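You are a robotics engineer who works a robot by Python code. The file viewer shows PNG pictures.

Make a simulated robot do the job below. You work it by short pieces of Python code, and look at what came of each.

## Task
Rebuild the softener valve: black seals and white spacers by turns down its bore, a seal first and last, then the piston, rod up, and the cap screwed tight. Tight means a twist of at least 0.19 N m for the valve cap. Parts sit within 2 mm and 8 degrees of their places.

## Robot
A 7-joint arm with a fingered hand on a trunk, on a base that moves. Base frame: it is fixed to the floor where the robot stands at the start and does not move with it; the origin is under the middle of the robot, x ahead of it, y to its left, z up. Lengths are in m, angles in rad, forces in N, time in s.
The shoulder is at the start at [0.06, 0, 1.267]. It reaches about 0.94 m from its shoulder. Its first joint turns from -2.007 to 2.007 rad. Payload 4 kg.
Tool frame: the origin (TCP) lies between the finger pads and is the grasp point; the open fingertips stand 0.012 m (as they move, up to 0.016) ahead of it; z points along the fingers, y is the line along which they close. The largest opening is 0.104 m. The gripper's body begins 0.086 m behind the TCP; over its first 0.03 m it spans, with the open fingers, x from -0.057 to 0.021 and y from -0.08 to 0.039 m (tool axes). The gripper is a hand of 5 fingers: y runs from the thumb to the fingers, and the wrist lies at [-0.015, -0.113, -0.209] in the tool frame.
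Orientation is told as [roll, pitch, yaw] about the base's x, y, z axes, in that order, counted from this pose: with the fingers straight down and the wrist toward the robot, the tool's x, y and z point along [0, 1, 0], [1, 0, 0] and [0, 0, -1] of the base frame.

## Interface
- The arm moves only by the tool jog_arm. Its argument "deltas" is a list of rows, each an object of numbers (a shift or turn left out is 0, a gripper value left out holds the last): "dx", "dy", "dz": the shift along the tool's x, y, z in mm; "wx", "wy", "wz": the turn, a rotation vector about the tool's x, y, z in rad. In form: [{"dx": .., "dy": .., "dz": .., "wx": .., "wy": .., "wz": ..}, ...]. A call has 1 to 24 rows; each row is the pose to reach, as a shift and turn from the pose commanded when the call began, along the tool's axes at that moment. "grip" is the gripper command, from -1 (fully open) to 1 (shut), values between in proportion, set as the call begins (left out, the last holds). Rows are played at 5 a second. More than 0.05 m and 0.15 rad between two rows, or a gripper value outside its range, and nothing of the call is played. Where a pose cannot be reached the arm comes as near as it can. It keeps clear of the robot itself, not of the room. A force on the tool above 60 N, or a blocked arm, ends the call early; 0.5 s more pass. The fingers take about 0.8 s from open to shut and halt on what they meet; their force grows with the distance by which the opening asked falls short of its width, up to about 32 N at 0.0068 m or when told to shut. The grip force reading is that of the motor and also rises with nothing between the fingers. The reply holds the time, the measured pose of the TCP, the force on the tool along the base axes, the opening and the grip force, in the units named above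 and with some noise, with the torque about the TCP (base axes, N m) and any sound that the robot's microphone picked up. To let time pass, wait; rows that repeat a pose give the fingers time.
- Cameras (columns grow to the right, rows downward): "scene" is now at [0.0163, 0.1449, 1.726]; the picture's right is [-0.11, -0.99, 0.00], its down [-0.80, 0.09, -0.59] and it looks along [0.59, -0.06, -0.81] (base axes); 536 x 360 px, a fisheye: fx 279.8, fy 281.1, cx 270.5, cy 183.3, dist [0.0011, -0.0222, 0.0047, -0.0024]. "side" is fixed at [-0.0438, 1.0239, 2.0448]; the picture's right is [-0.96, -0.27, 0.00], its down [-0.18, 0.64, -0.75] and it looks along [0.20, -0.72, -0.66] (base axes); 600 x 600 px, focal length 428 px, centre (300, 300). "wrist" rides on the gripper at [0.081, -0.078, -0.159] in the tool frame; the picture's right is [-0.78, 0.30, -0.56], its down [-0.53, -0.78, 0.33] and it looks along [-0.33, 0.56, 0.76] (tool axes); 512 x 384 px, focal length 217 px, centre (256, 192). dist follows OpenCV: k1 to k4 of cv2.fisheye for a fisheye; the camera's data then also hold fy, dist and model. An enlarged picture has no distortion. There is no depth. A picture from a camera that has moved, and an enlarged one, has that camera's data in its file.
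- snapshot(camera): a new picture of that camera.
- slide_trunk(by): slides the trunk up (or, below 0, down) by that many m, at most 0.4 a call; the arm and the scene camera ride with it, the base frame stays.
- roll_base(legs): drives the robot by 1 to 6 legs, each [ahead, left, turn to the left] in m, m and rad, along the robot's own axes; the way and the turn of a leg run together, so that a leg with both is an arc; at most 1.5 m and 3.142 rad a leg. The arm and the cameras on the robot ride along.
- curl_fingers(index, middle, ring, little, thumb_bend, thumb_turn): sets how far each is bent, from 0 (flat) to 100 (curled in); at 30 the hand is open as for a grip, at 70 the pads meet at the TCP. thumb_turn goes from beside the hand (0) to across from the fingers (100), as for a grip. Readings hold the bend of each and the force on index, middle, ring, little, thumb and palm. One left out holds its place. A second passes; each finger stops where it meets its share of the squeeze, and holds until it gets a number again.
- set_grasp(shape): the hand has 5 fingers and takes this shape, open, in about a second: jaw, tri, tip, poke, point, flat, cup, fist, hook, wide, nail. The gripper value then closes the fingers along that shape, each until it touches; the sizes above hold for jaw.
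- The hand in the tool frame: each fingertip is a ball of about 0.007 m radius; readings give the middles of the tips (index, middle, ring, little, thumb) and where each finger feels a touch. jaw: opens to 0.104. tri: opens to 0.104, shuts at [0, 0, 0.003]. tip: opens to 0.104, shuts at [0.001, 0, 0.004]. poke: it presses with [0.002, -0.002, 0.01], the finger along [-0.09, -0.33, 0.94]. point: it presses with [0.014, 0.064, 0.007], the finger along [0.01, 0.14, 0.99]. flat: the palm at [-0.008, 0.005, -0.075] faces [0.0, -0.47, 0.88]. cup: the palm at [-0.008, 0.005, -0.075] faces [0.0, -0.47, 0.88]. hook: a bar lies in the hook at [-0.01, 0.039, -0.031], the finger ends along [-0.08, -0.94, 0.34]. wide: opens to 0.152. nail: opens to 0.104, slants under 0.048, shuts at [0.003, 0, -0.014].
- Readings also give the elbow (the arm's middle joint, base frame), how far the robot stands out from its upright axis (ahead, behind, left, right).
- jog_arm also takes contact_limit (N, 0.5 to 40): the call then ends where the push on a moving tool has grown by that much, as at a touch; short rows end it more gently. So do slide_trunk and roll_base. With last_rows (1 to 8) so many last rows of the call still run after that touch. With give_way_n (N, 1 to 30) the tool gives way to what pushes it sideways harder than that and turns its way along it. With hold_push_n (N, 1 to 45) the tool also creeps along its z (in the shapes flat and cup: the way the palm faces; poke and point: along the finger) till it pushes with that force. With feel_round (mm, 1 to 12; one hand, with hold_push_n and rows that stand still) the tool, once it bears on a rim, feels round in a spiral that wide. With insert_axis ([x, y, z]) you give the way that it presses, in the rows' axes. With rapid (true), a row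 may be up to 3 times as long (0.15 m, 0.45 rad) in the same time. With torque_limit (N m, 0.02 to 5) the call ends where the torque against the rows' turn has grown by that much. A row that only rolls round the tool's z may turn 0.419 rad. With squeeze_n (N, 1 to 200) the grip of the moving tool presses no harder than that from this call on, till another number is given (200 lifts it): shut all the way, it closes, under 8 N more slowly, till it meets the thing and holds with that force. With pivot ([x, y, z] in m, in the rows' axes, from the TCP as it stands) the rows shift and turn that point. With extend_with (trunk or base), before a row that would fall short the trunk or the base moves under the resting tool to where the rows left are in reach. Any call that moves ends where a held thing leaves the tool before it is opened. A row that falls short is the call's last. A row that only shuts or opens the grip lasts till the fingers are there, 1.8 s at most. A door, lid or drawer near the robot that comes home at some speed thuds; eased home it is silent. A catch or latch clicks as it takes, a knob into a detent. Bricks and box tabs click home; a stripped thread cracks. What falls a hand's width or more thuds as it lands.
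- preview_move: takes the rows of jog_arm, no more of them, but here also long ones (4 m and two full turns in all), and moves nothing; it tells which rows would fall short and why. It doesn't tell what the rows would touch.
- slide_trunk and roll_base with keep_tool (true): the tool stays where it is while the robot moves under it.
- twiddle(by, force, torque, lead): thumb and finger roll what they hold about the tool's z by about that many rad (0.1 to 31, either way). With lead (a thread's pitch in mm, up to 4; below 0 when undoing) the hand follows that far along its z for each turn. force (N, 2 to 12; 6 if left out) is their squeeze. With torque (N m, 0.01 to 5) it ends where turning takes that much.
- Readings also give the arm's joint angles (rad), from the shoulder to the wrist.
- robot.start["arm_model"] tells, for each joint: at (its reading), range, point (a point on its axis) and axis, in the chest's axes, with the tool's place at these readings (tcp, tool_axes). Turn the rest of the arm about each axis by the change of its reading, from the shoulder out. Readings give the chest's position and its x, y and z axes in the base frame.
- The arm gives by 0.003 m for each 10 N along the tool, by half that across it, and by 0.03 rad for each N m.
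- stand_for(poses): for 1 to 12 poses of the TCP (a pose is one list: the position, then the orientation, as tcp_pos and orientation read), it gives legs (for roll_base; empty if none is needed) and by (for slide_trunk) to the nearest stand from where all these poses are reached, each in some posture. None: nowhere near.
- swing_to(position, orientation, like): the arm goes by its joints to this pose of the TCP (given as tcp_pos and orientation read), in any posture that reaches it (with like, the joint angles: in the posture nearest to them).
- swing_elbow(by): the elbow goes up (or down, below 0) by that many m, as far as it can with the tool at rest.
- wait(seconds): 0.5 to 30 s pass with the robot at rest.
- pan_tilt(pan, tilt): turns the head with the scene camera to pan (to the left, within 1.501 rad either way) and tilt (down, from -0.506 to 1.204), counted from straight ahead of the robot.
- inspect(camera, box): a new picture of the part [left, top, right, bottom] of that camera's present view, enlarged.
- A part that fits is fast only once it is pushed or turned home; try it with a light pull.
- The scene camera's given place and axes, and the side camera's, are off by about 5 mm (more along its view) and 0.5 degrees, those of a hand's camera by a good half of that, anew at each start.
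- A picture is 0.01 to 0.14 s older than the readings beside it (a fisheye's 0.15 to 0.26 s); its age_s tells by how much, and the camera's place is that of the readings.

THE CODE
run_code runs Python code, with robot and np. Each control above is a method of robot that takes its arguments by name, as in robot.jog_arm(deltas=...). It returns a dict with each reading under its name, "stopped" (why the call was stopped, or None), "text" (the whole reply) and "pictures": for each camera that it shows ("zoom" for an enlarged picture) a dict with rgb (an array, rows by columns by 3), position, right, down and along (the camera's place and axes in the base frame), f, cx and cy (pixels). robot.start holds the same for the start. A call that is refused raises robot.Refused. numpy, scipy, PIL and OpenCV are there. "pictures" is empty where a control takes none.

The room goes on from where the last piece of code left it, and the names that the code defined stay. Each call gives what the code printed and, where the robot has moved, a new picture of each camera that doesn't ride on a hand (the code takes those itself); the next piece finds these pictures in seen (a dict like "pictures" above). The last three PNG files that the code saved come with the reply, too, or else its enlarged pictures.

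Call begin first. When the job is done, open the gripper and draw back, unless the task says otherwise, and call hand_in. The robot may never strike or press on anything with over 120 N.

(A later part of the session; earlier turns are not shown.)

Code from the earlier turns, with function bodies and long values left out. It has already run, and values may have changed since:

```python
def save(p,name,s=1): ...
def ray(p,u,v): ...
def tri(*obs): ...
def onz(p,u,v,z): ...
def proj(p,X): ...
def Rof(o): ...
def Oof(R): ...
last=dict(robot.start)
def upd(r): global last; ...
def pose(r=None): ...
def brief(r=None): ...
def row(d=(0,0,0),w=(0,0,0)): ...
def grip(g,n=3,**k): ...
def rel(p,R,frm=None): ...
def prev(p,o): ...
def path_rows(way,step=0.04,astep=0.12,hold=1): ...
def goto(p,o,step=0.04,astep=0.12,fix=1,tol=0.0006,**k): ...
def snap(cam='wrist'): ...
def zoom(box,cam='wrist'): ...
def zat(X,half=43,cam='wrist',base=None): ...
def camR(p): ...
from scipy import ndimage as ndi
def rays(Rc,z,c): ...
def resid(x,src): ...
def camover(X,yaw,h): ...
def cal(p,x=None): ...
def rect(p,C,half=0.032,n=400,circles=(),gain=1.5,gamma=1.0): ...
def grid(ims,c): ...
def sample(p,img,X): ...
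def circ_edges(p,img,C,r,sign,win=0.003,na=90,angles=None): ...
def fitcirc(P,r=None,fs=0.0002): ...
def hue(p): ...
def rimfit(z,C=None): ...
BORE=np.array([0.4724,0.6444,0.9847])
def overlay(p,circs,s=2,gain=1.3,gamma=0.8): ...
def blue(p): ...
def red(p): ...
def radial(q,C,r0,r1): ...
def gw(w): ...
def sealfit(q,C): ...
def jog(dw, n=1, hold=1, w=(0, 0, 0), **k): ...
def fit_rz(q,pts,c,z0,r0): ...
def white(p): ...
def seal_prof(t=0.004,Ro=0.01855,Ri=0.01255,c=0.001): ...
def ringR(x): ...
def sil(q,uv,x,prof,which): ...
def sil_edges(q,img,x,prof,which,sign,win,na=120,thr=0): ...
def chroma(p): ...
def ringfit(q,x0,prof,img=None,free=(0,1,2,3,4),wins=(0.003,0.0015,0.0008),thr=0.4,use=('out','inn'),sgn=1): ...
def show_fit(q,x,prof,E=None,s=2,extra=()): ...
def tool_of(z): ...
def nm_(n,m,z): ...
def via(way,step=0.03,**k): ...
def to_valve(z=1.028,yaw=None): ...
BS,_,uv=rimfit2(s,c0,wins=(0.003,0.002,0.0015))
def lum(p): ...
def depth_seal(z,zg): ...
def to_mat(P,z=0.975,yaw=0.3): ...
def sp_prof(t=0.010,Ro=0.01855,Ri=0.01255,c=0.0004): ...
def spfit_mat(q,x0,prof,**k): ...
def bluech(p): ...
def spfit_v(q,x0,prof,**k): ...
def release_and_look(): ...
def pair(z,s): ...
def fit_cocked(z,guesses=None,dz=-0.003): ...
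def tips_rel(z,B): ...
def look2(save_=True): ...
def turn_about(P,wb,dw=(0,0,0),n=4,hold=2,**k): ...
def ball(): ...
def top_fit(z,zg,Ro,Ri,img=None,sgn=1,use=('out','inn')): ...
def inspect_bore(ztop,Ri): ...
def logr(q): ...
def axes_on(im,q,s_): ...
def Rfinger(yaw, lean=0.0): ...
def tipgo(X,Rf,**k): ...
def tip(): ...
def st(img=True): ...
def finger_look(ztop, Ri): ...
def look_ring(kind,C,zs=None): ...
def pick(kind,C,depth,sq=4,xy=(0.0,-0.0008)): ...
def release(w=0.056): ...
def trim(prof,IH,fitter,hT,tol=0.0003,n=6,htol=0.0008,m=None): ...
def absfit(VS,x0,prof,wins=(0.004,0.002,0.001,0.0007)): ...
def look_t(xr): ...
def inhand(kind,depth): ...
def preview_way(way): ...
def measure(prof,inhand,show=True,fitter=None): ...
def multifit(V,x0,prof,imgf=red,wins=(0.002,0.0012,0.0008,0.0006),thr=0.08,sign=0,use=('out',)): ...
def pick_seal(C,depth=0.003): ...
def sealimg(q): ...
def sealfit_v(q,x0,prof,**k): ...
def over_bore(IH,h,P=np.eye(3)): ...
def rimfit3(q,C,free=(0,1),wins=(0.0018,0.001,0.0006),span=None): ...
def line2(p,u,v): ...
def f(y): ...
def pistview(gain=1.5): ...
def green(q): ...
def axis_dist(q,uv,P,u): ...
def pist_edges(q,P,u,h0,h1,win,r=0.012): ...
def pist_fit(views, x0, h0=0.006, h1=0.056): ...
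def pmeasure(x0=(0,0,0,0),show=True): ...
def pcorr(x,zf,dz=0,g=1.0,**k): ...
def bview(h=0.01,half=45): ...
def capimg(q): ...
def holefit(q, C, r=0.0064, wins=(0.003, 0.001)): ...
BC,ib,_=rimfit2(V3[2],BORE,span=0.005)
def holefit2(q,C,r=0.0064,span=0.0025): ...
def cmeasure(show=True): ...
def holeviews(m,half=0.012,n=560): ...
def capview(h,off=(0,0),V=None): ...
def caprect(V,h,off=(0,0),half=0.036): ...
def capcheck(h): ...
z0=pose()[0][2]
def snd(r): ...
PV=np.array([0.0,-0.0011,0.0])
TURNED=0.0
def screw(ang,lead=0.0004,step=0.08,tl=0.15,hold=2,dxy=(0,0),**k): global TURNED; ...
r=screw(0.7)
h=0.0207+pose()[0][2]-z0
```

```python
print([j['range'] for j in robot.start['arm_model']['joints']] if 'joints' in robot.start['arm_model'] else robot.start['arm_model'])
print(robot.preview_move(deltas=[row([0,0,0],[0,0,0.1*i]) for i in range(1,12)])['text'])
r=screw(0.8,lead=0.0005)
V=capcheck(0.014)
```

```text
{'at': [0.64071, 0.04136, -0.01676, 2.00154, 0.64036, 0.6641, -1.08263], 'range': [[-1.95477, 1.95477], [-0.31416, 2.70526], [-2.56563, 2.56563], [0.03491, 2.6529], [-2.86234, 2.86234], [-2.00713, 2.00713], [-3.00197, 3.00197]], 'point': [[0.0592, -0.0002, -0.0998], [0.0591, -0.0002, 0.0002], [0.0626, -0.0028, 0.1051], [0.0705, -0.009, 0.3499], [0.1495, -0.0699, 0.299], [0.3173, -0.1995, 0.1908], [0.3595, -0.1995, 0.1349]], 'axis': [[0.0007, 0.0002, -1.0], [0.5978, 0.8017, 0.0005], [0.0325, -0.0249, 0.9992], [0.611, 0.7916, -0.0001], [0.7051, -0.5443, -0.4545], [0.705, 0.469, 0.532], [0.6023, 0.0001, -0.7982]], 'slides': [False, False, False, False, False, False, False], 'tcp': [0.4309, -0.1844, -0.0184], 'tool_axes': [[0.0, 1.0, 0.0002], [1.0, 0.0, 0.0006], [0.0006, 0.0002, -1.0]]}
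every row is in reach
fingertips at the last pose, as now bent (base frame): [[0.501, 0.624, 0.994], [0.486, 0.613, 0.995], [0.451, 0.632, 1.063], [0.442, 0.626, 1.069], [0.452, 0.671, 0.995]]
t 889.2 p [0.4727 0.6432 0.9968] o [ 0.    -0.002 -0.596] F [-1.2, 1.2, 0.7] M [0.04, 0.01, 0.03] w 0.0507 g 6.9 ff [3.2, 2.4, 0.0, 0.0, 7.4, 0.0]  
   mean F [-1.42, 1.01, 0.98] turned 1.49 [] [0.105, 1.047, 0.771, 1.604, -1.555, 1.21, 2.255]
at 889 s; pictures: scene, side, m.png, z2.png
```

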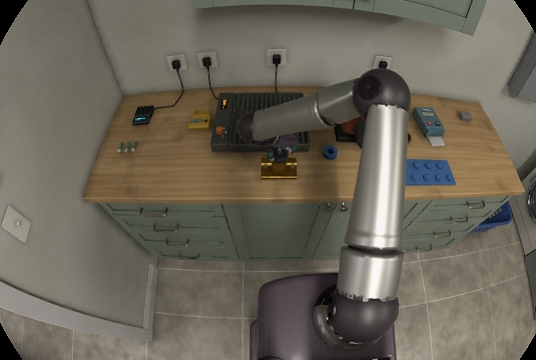

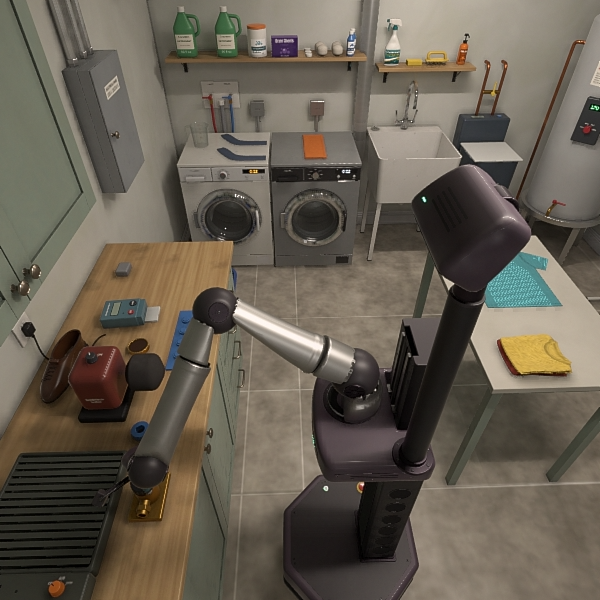

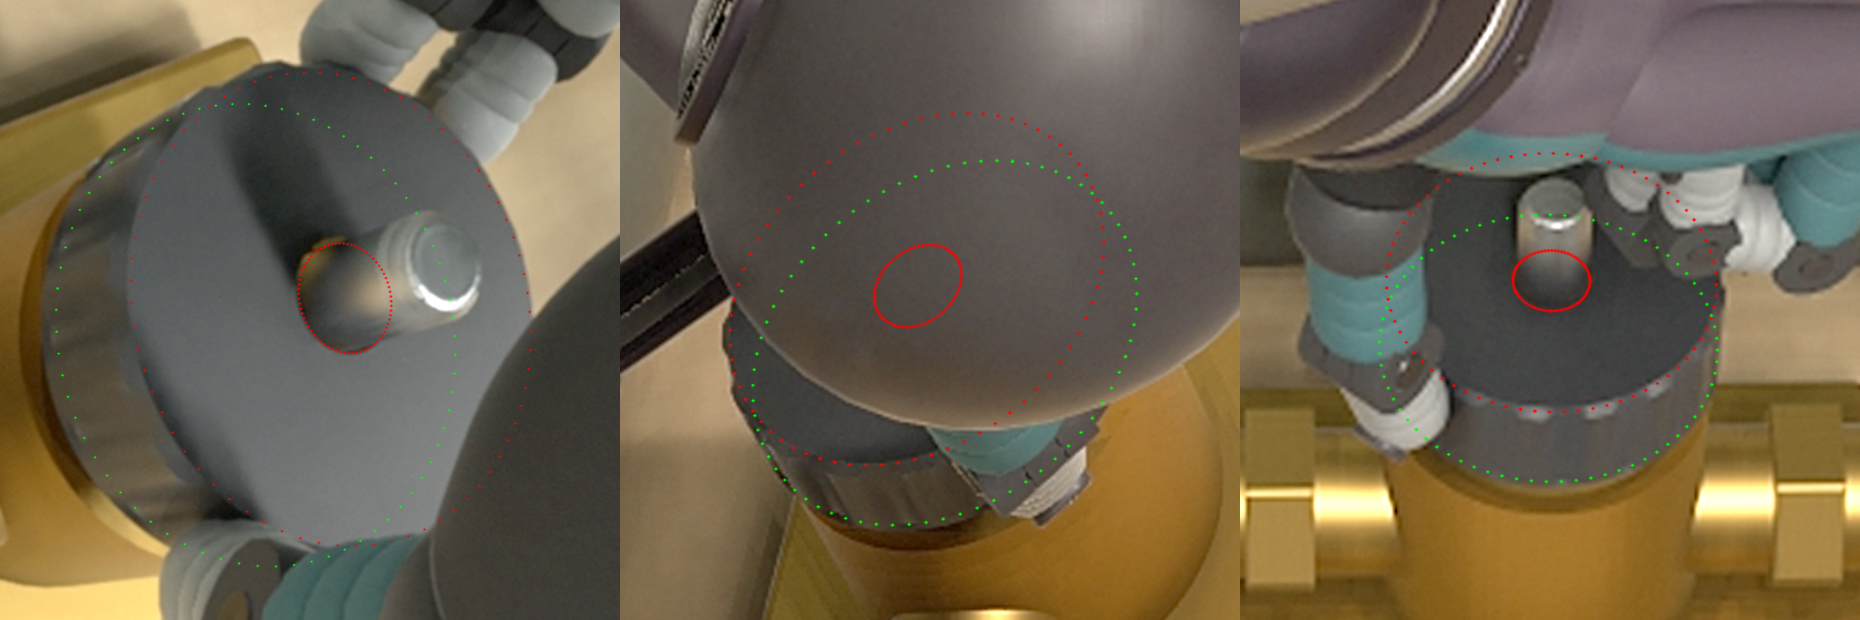

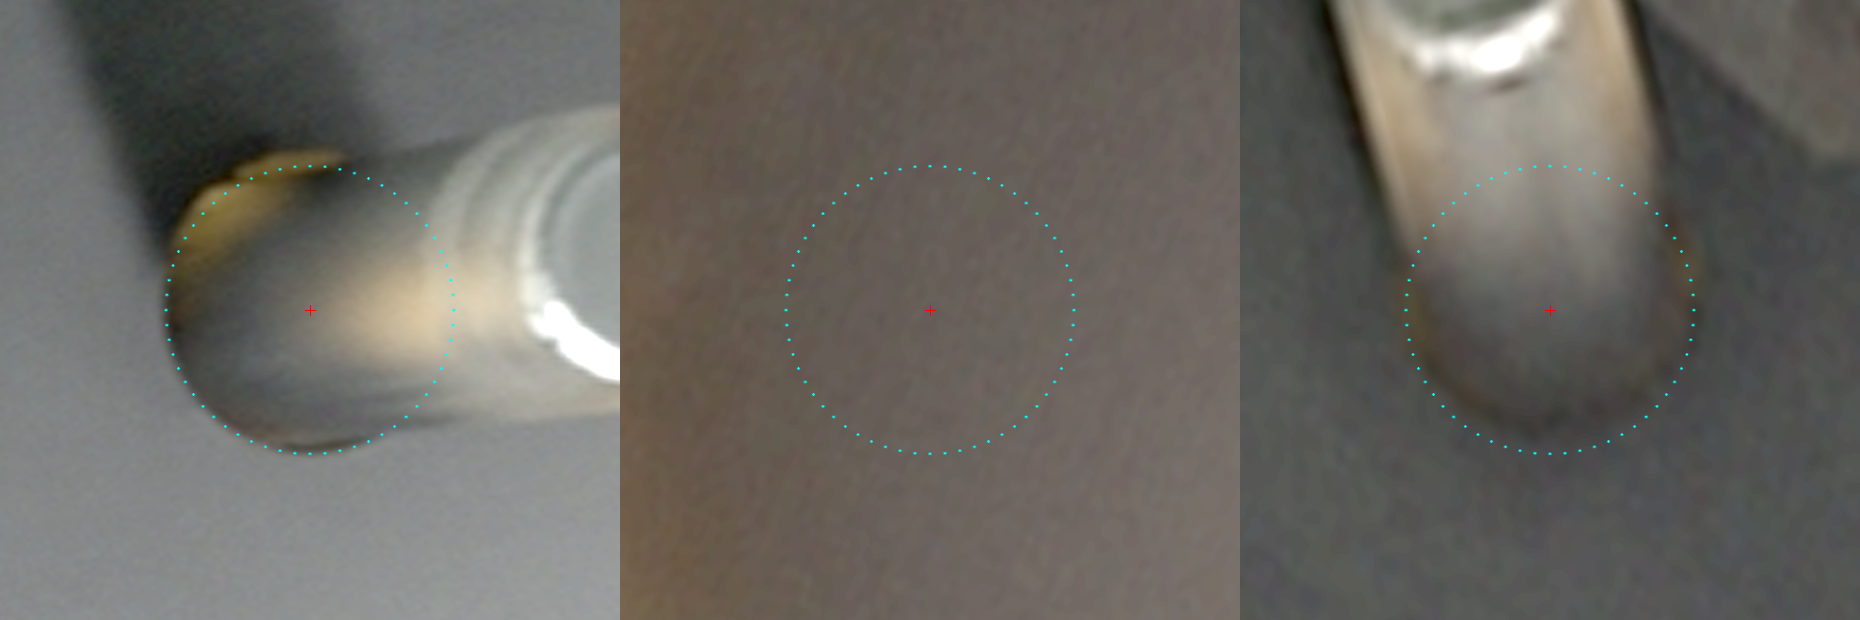

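```python
Vstart=None
def capheight(V,h0):
    # near-side top edge and far-side outline of the cap in the fixed cameras -> height of the top over the rim
    out=[]
    for v,B in ((V[1],BS),(V[2],BC)):
        a=ndi.gaussian_filter(v['rgb'].astype(float),(0.7,0.7,0)); img=np.log(a[...,0]+10)-np.log(a[...,2]+10)
        d=v['position']-B; a0=np.arctan2(d[1],d[0]); k=np.linalg.norm(d[:2])/(d[2]-h0)
        ang=a0+np.radians(np.arange(-25,26,1.0))
        P,g=circ_edges(v,img,B+[0,0,h0-0.019],0.0285,1,win=0.004,angles=ang)
        rr=np.linalg.norm(P[:,:2]-B[:2],axis=1); ca=np.cos(np.arctan2(P[:,1]-B[1],P[:,0]-B[0])-a0)
        out.append(round(float(np.median(h0-(rr-0.0285)/k/ca))*1000,2))
    return out
def back(yaw,z=None):
    grip(gw(0.074),n=4); p,R=pose(); y0=last['orientation'][2]; z=p[2] if z is None else z
    n=int(np.ceil(abs(yaw-y0)/0.14)); way=[]
    for i in range(1,n+1):
        Ri=Rof([0,0,y0+(yaw-y0)*i/n]); c=CC-Ri@PV; way.append(row(*rel(np.r_[c[:2],p[2]+(z-p[2])*i/n],Ri)))
    r=upd(robot.jog_arm(deltas=way+[way[-1]]*2,contact_limit=4)); brief(); return r
CC=np.array([0.4724,0.6441,0.0])
r=back(0.9)
V=capcheck(0.014); print(capheight(V,0.014))
```

```text
t 893.9 p [0.4733 0.6427 0.9995] o [-0.002  0.001  0.904] F [0.2, -0.2, 0.3] M [-0.01, 0.0, -0.01] w 0.0751 g 0.1 ff [0.0, 0.0, 0.1, 0.0, 0.1, 0.0]  
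[13.16, 13.87]
at 894 s; pictures: scene, side, m.png, z2.png
```

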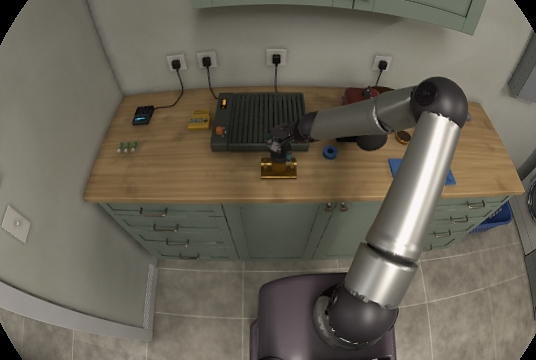

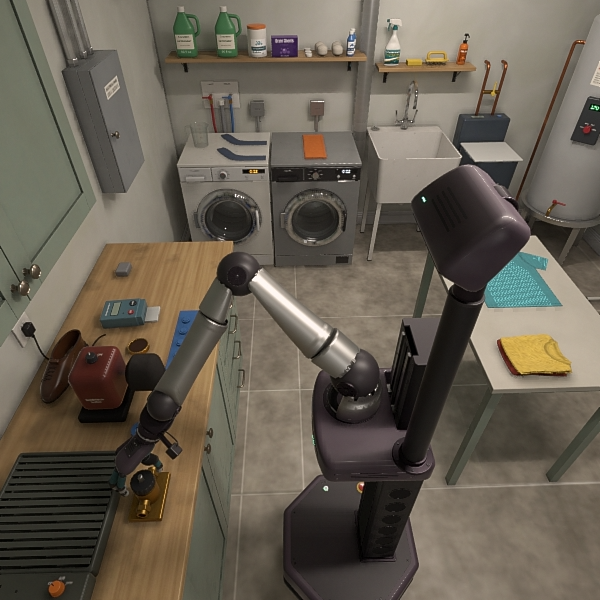

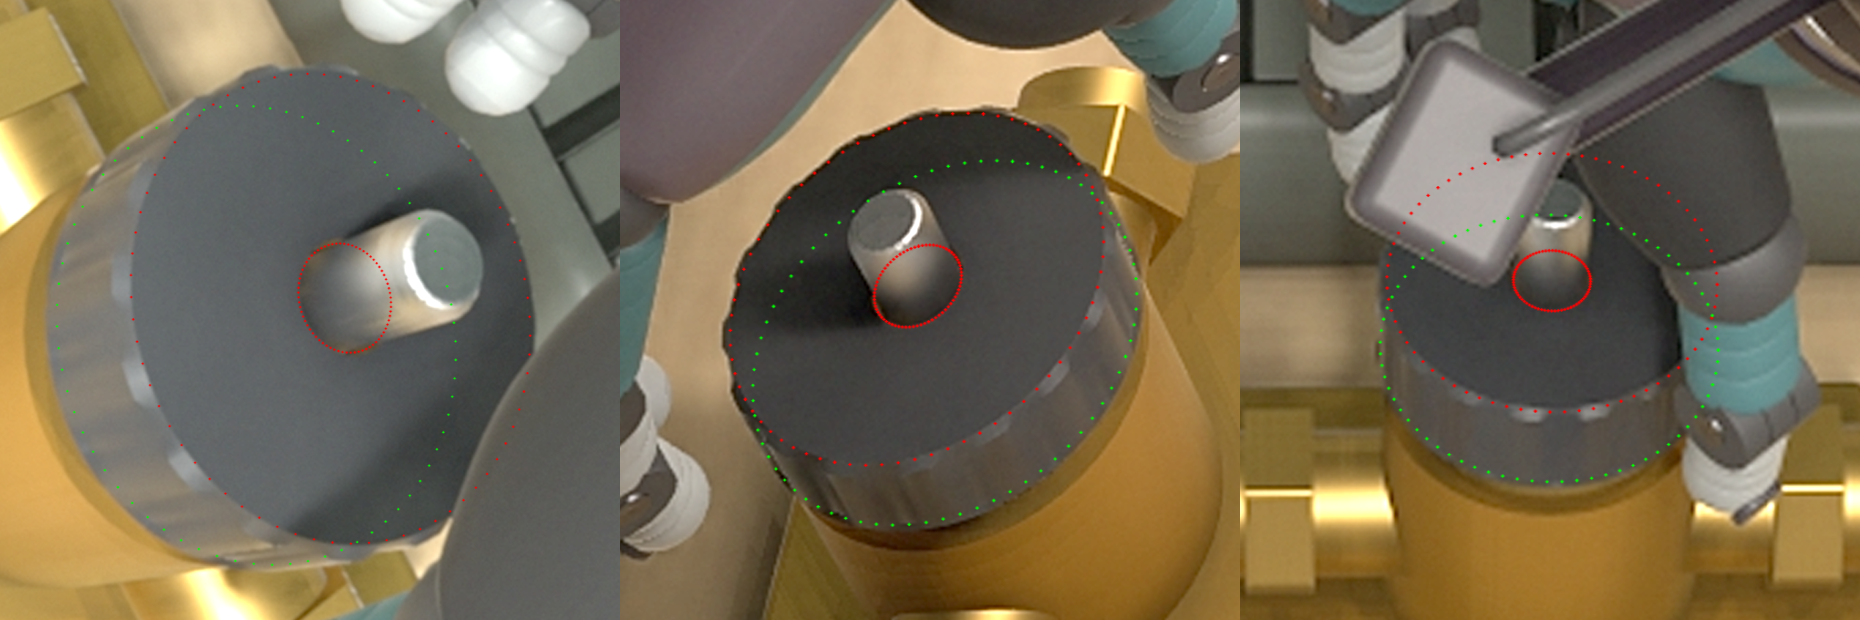

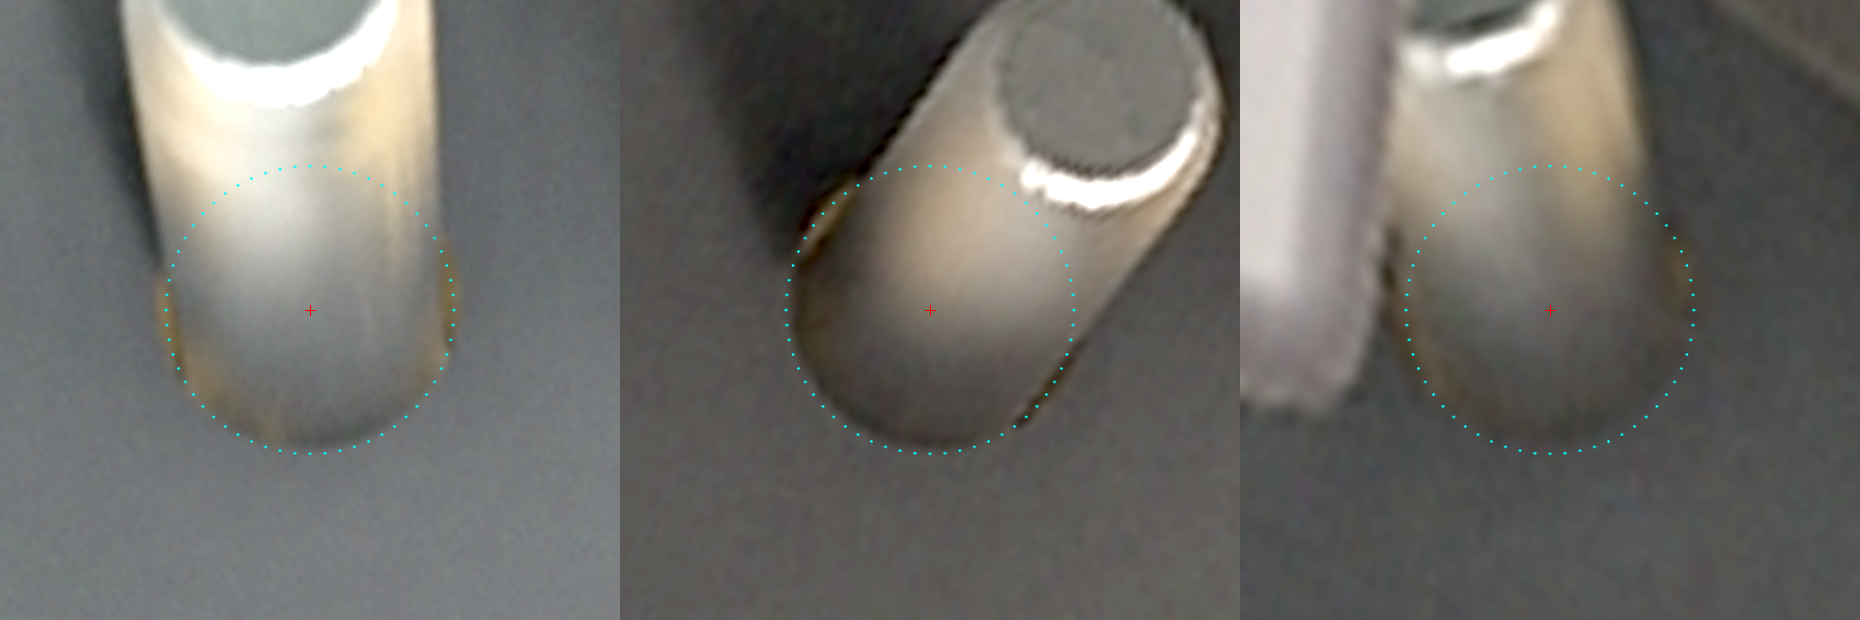

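```python
CC=np.array([0.4725,0.6444,0.0])
def regrip(h,sq=8):
    p,R=pose(); y=last['orientation'][2]; Ri=Rof([0,0,y]); c=CC-Ri@PV
    goto(np.r_[c[:2],BORE[2]+h-0.0015],Ri,step=0.004,fix=1,contact_limit=4)
    r=grip(1,n=8,squeeze_n=sq); brief(); print('   ',last.get('mean force'),last['touch'])
    return r
h=0.014
for k in range(2):
    regrip(h)
    r=screw(1.5,lead=0.00032,tl=0.12)
    if r['stopped']: break
    h-=0.0005
    back(0.9)
    V=capcheck(h); print(capheight(V,h))
```

```text
t 898.5 p [0.4738 0.6467 0.997 ] o [0.001 0.    0.9  ] F [0.4, 1.0, 0.4] M [0.01, -0.06, -0.04] w 0.0509 g 8.5 ff [3.9, 4.0, 0.1, 0.0, 7.1, 0.0]  
    [0.43, 0.27, 0.11] [[0.0082, 0.0274, 0.004], [-0.0072, 0.0277, 0.0048], None, None, [-0.001, -0.0302, 0.0034]]
t 903.7 p [0.4723 0.6447 0.9968] o [ 0.001  0.005 -0.597] F [-0.3, 0.2, -0.1] M [0.01, -0.01, 0.02] w 0.0504 g 8.3 ff [3.6, 3.7, 0.1, 0.0, 8.0, 0.0]  
   mean F [-0.3, -0.46, 0.13] turned 2.99 [] [-0.906, 1.019, -0.707, 1.6, -0.086, 0.531, 1.482]
t 908.5 p [0.4735 0.6449 0.9978] o [-0.006  0.003  0.896] F [-0.6, -0.6, -0.6] M [-0.08, -0.01, -0.02] w 0.0744 g 0.1 ff [0.1, 0.0, 0.0, 0.1, 0.1, 0.0]  
[12.49, 12.75]
t 913.5 p [0.4737 0.6427 0.9966] o [ 0.002 -0.003  0.898] F [1.9, 1.5, -1.0] M [0.03, -0.02, 0.01] w 0.0503 g 7.7 ff [3.9, 4.9, 0.0, 0.0, 6.7, 0.1]  
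    [0.79, 0.61, 0.06] [[0.0076, 0.0273, 0.0039], [-0.007, 0.0271, 0.0035], None, None, [-0.0004, -0.0289, 0.0028]]
t 917.9 p [0.4724 0.6439 0.9965] o [ 0.004  0.006 -0.604] F [-1.8, -0.5, -0.1] M [-0.01, 0.0, 0.03] w 0.0507 g 8.3 ff [3.3, 4.1, 0.1, 0.0, 8.0, 0.1]  
   mean F [-1.38, -0.24, -0.37] turned 4.49 [] [-0.913, 1.023, -0.714, 1.606, -0.079, 0.531, 1.487]
t 923.5 p [0.473  0.645  0.9973] o [-0.005  0.001  0.898] F [0.2, 0.5, -0.2] M [0.01, -0.03, 0.02] w 0.0754 g 0.1 ff [0.1, 0.1, 0.1, 0.0, 0.1, 0.0]  
[11.77, 12.04]
at 923 s; pictures: scene, side, m.png, z2.png
```

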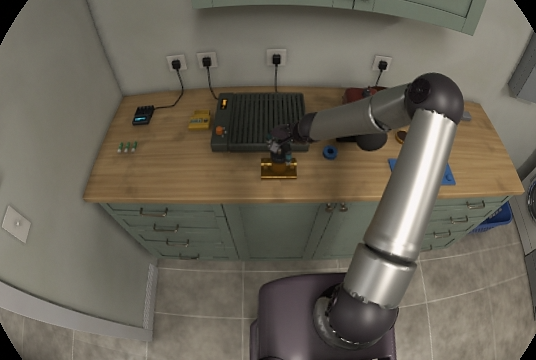

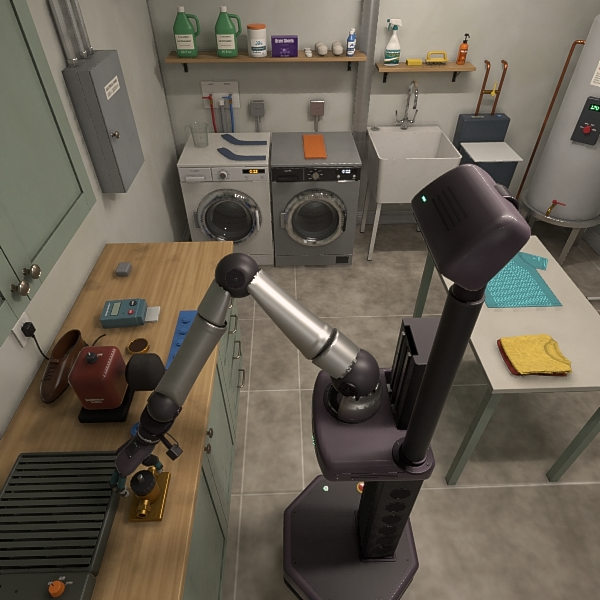

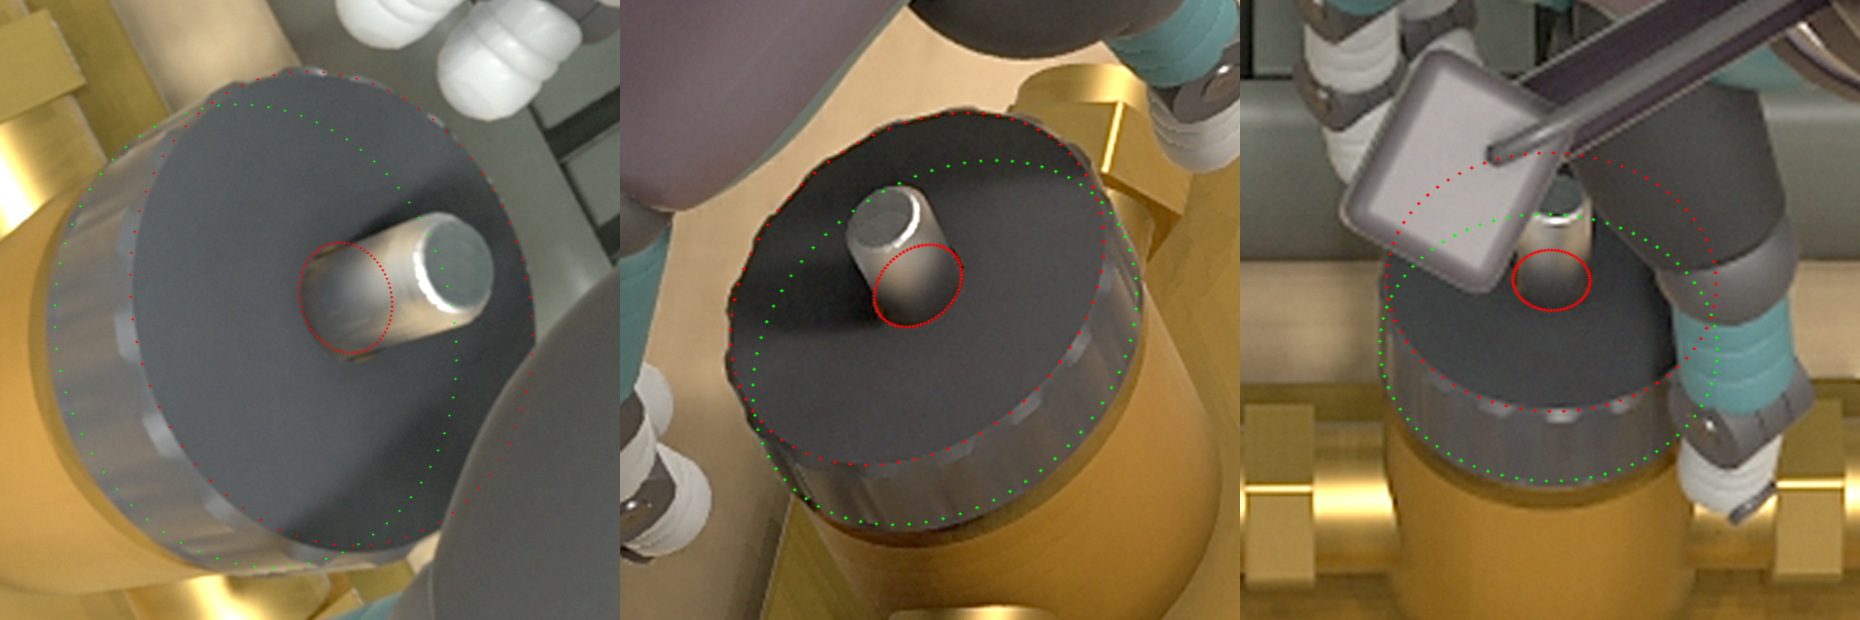

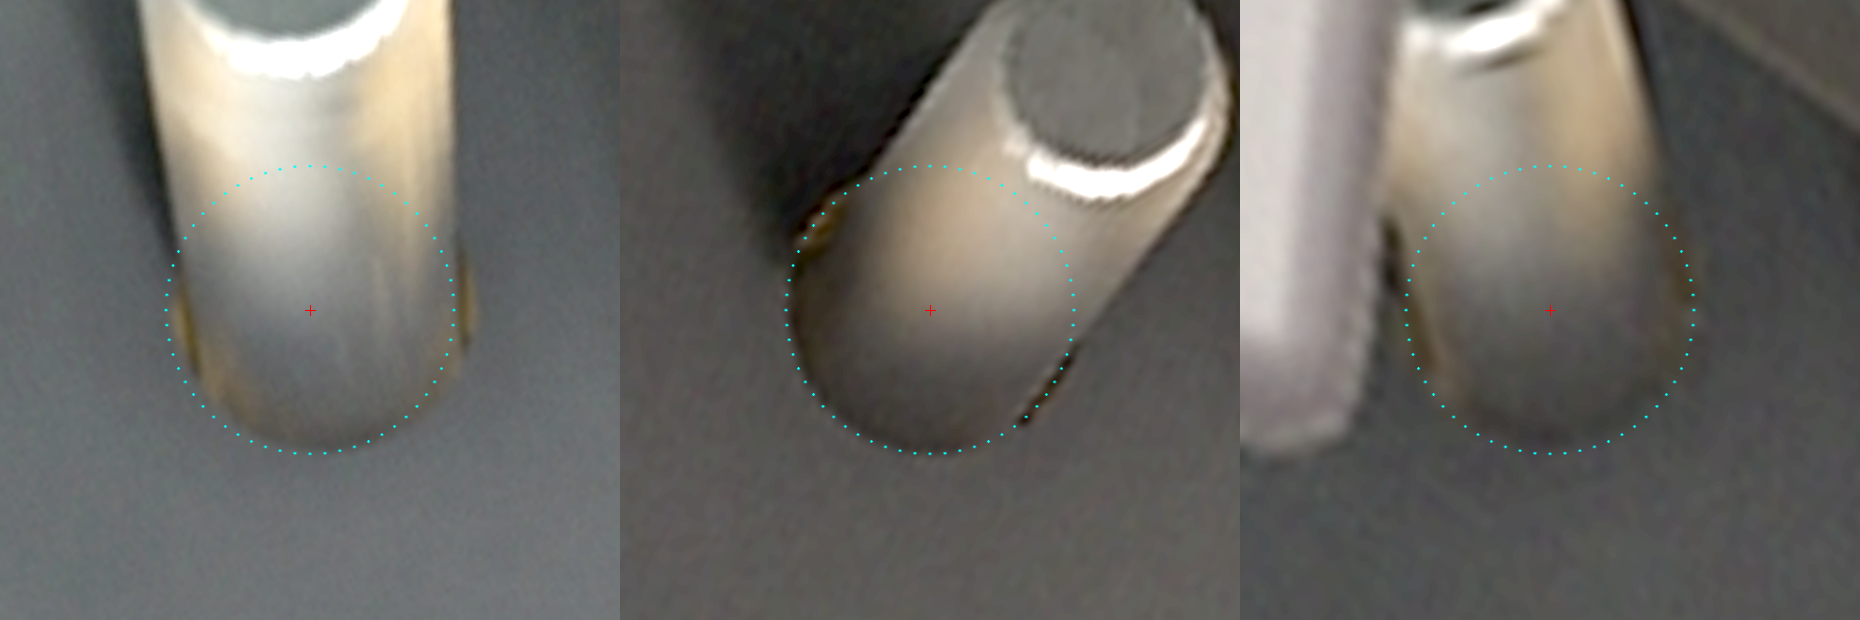

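```python
h=0.0126
for k in range(3):
    regrip(h)
    r=screw(1.5,lead=0.00048,tl=0.12)
    if r['stopped']: print(r['text']); break
    h-=0.0007
    back(0.9)
    V=capcheck(h); print(capheight(V,h))
```

```text
t 927.4 p [0.4737 0.6462 0.9955] o [ 0.003 -0.003  0.899] F [1.2, 1.6, -0.2] M [0.01, -0.03, 0.06] w 0.0504 g 8.0 ff [4.7, 4.2, 0.2, 0.1, 7.2, 0.0]  
    [0.55, 0.68, 0.08] [[0.0071, 0.0271, 0.0041], [-0.0078, 0.0261, 0.0037], None, None, [0.0006, -0.0313, 0.0025]]
t 931.9 p [0.4724 0.6446 0.9937] o [ 0.009 -0.003 -0.602] F [1.3, -1.3, 1.0] M [-0.01, -0.01, 0.0] w 0.0504 g 7.9 ff [4.6, 4.6, 0.1, 0.0, 7.0, 0.1]  
   mean F [3.07, -2.09, -0.02] turned 5.99 [] [-0.939, 1.047, -0.752, 1.606, -0.009, 0.522, 1.443]
t 937.1 p [0.4749 0.6444 0.9949] o [0.    0.007 0.896] F [-0.1, 0.9, 1.0] M [-0.02, 0.01, -0.03] w 0.0755 g 0.0 ff [0.0, 0.0, 0.0, 0.0, 0.0, 0.0]  
[11.05, 11.19]
t 941.8 p [0.4715 0.6449 0.9947] o [ 0.004 -0.003  0.896] F [0.7, 1.5, -0.9] M [0.04, -0.01, -0.01] w 0.0511 g 8.1 ff [4.1, 4.1, 0.1, 0.1, 6.7, 0.1]  
    [0.8, 0.83, -0.03] [[0.0072, 0.0259, 0.0051], [-0.0077, 0.0272, 0.0042], None, None, [-0.0001, -0.0291, 0.003]]
t 946.4 p [0.4727 0.6441 0.9948] o [ 0.002  0.    -0.601] F [3.7, 0.3, -0.9] M [-0.02, -0.04, 0.06] w 0.0505 g 8.5 ff [5.0, 4.4, 0.0, 0.1, 6.5, 0.0]  
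   mean F [3.47, -0.12, -0.24] turned 7.49 [] [-0.946, 1.052, -0.764, 1.602, 0.016, 0.529, 1.422]
t 952.6 p [0.4732 0.6451 0.9957] o [ 0.    -0.004  0.901] F [1.2, -0.1, 0.0] M [-0.01, -0.03, 0.01] w 0.0762 g 0.1 ff [0.1, 0.0, 0.0, 0.1, 0.1, 0.0]  
[10.37, 10.81]
t 957.1 p [0.4737 0.6458 0.993 ] o [ 0.001 -0.004  0.897] F [0.8, 1.3, 0.7] M [-0.02, -0.01, 0.0] w 0.0506 g 7.9 ff [4.2, 4.9, 0.1, 0.1, 7.3, 0.0]  
    [0.63, 0.47, 0.09] [[0.0063, 0.0262, 0.0038], [-0.0069, 0.0259, 0.0039], None, None, [-0.0003, -0.0308, 0.0029]]
t 961.4 p [0.4734 0.6445 0.9924] o [-0.002 -0.003 -0.598] F [1.2, -3.8, 0.8] M [0.0, -0.01, 0.03] w 0.05 g 8.1 ff [4.0, 5.3, 0.0, 0.1, 6.9, 0.0]  
   mean F [0.45, -3.56, -0.17] turned 8.99 [] [-0.927, 1.044, -0.735, 1.597, -0.044, 0.527, 1.461]
t 967.5 p [0.4729 0.6462 0.9925] o [-0.001 -0.004  0.896] F [0.5, -0.1, 0.7] M [0.02, 0.01, 0.0] w 0.0737 g 0.0 ff [0.0, 0.1, 0.0, 0.0, 0.0, 0.0]  
[9.51, 10.19]
at 968 s; pictures: scene, side, m.png, z2.png
```

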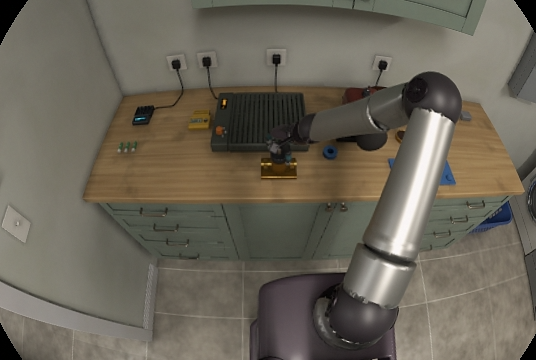

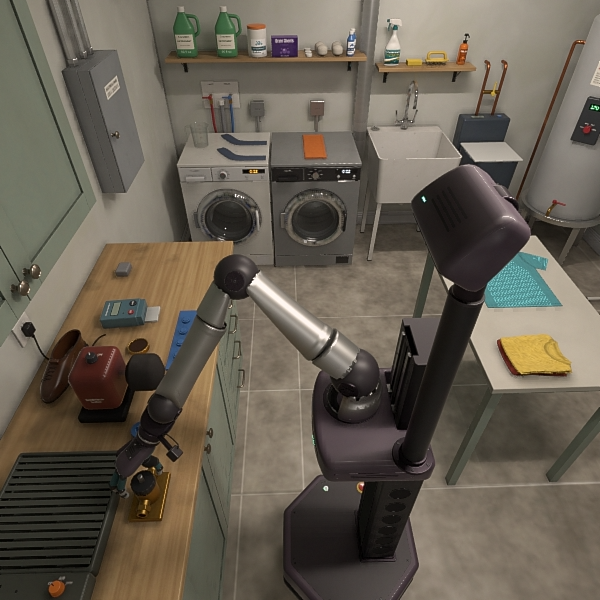

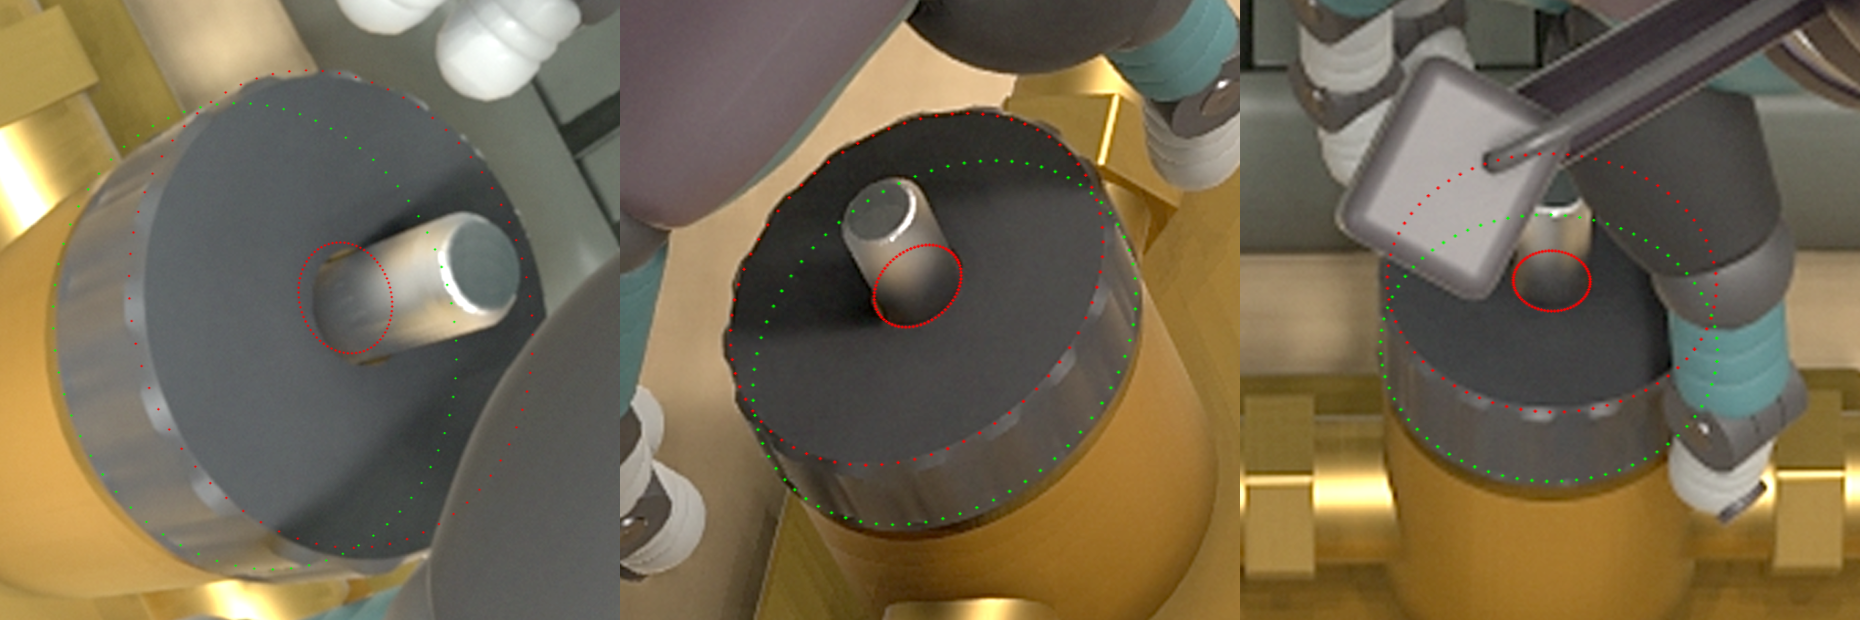

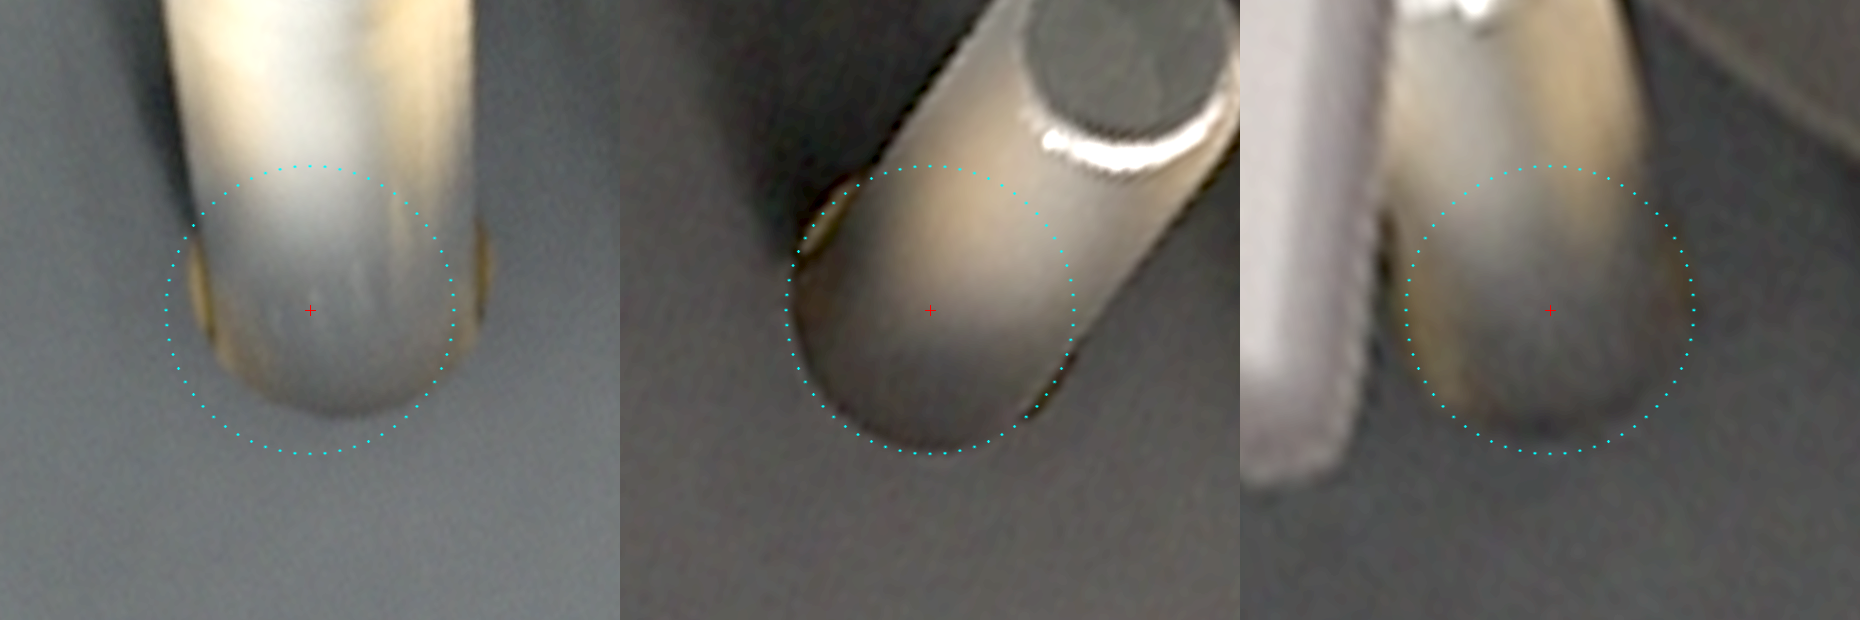

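```python
print(h)
for k in range(4):
    regrip(h)
    r=screw(1.5,lead=0.00048,tl=0.12)
    if r['stopped']: print(r['text']); break
    h-=0.0007
    back(0.9)
    V=capcheck(h); print(h,capheight(V,h))
```

```text
0.010500000000000002
t 971.8 p [0.4736 0.6463 0.9938] o [ 0.    -0.002  0.897] F [0.9, 0.0, -0.1] M [0.0, -0.02, 0.0] w 0.0506 g 7.8 ff [3.9, 4.4, 0.0, 0.0, 7.7, 0.1]  
    [0.42, 0.36, 0.09] [[0.0071, 0.0261, 0.0039], [-0.0078, 0.0264, 0.0043], None, None, [-0.0005, -0.0315, 0.0035]]
t 976.5 p [0.4728 0.6456 0.9923] o [ 0.005 -0.007 -0.605] F [1.6, -2.6, 1.1] M [0.02, -0.01, 0.06] w 0.0495 g 8.0 ff [4.9, 5.5, 0.0, 0.1, 7.2, 0.0]  
   mean F [1.4, -2.65, 1.02] turned 10.49 [] [-0.942, 1.056, -0.756, 1.597, -0.009, 0.529, 1.447]
t 982.5 p [0.474  0.6434 0.9932] o [0.003 0.002 0.899] F [1.1, -0.4, 0.7] M [-0.02, 0.0, 0.03] w 0.076 g 0.0 ff [0.1, 0.0, 0.0, 0.0, 0.1, 0.0]  
0.009800000000000003 [8.4, 9.17]
t 986.8 p [0.4738 0.6466 0.9906] o [ 0.    -0.004  0.9  ] F [1.6, 0.4, -0.1] M [-0.01, -0.01, -0.01] w 0.0506 g 8.2 ff [4.3, 4.3, 0.1, 0.1, 7.4, 0.0]  
    [0.56, 0.61, -0.05] [[0.0087, 0.0257, 0.0043], [-0.0073, 0.0261, 0.004], None, None, [0.002, -0.0303, 0.0031]]
t 991.2 p [0.4739 0.6438 0.9907] o [-0.003 -0.001 -0.601] F [-1.5, -2.9, 0.3] M [-0.01, 0.02, 0.06] w 0.05 g 8.1 ff [3.8, 4.3, 0.0, 0.1, 7.9, 0.0]  
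   mean F [-2.2, -4.18, -0.11] turned 11.99 [] [-0.93, 1.054, -0.744, 1.593, -0.019, 0.529, 1.443]
t 997.9 p [0.4738 0.6462 0.9928] o [0.    0.003 0.903] F [0.5, 0.5, -0.1] M [-0.03, 0.01, 0.0] w 0.0749 g 0.1 ff [0.0, 0.1, 0.0, 0.0, 0.0, 0.0]  
0.009100000000000004 [7.62, 8.45]
t 1003.0 p [0.4722 0.6468 0.992 ] o [ 0.003 -0.006  0.901] F [0.6, 2.0, -0.2] M [0.0, -0.04, 0.03] w 0.0504 g 7.8 ff [3.9, 5.2, 0.1, 0.1, 7.0, 0.1]  
    [0.4, 0.8, -0.24] [[0.0077, 0.025, 0.0041], [-0.0075, 0.0255, 0.0041], None, None, [-0.0009, -0.0319, 0.003]]
t 1007.4 p [0.4741 0.6448 0.9908] o [ 0.003 -0.003 -0.596] F [4.2, -0.7, 0.7] M [-0.01, 0.01, 0.04] w 0.0501 g 8.1 ff [4.6, 5.7, 0.0, 0.1, 6.3, 0.0]  
   mean F [3.78, -1.29, 0.01] turned 13.49 [] [-0.939, 1.056, -0.754, 1.599, -0.003, 0.52, 1.435]
t 1014.7 p [0.4702 0.6469 0.9916] o [0.006 0.004 0.903] F [0.5, 1.0, -0.5] M [0.0, 0.02, -0.01] w 0.0731 g 0.0 ff [0.0, 0.1, 0.0, 0.0, 0.0, 0.1]  
0.008400000000000005 [7.28, 7.86]
t 1019.1 p [0.4723 0.6459 0.9928] o [ 0.001 -0.003  0.9  ] F [-0.4, -0.8, 0.0] M [-0.01, -0.02, -0.03] w 0.0498 g 7.8 ff [3.5, 3.8, 0.0, 0.0, 7.9, 0.0]  
    [-0.13, -0.32, 0.17] [[0.0079, 0.0273, 0.0037], [-0.0066, 0.0265, 0.0046], None, None, [0.0, -0.0289, 0.0024]]
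t 1023.5 p [0.4721 0.6446 0.9918] o [ 0.001 -0.004 -0.596] F [2.2, 2.7, 0.1] M [0.03, -0.02, 0.08] w 0.0511 g 8.0 ff [4.4, 3.8, 0.0, 0.0, 8.3, 0.0]  
   mean F [0.58, 1.47, 0.19] turned 14.98 [] [-0.956, 1.068, -0.78, 1.6, 0.045, 0.524, 1.4]
t 1029.9 p [0.4732 0.6451 0.9912] o [-0.001 -0.003  0.895] F [-0.3, 0.6, 0.0] M [0.0, 0.01, -0.03] w 0.0736 g 0.0 ff [0.0, 0.1, 0.1, 0.0, 0.0, 0.1]  
0.007700000000000005 [7.02, 7.51]
at 1030 s; pictures: scene, side, m.png, z2.png
```

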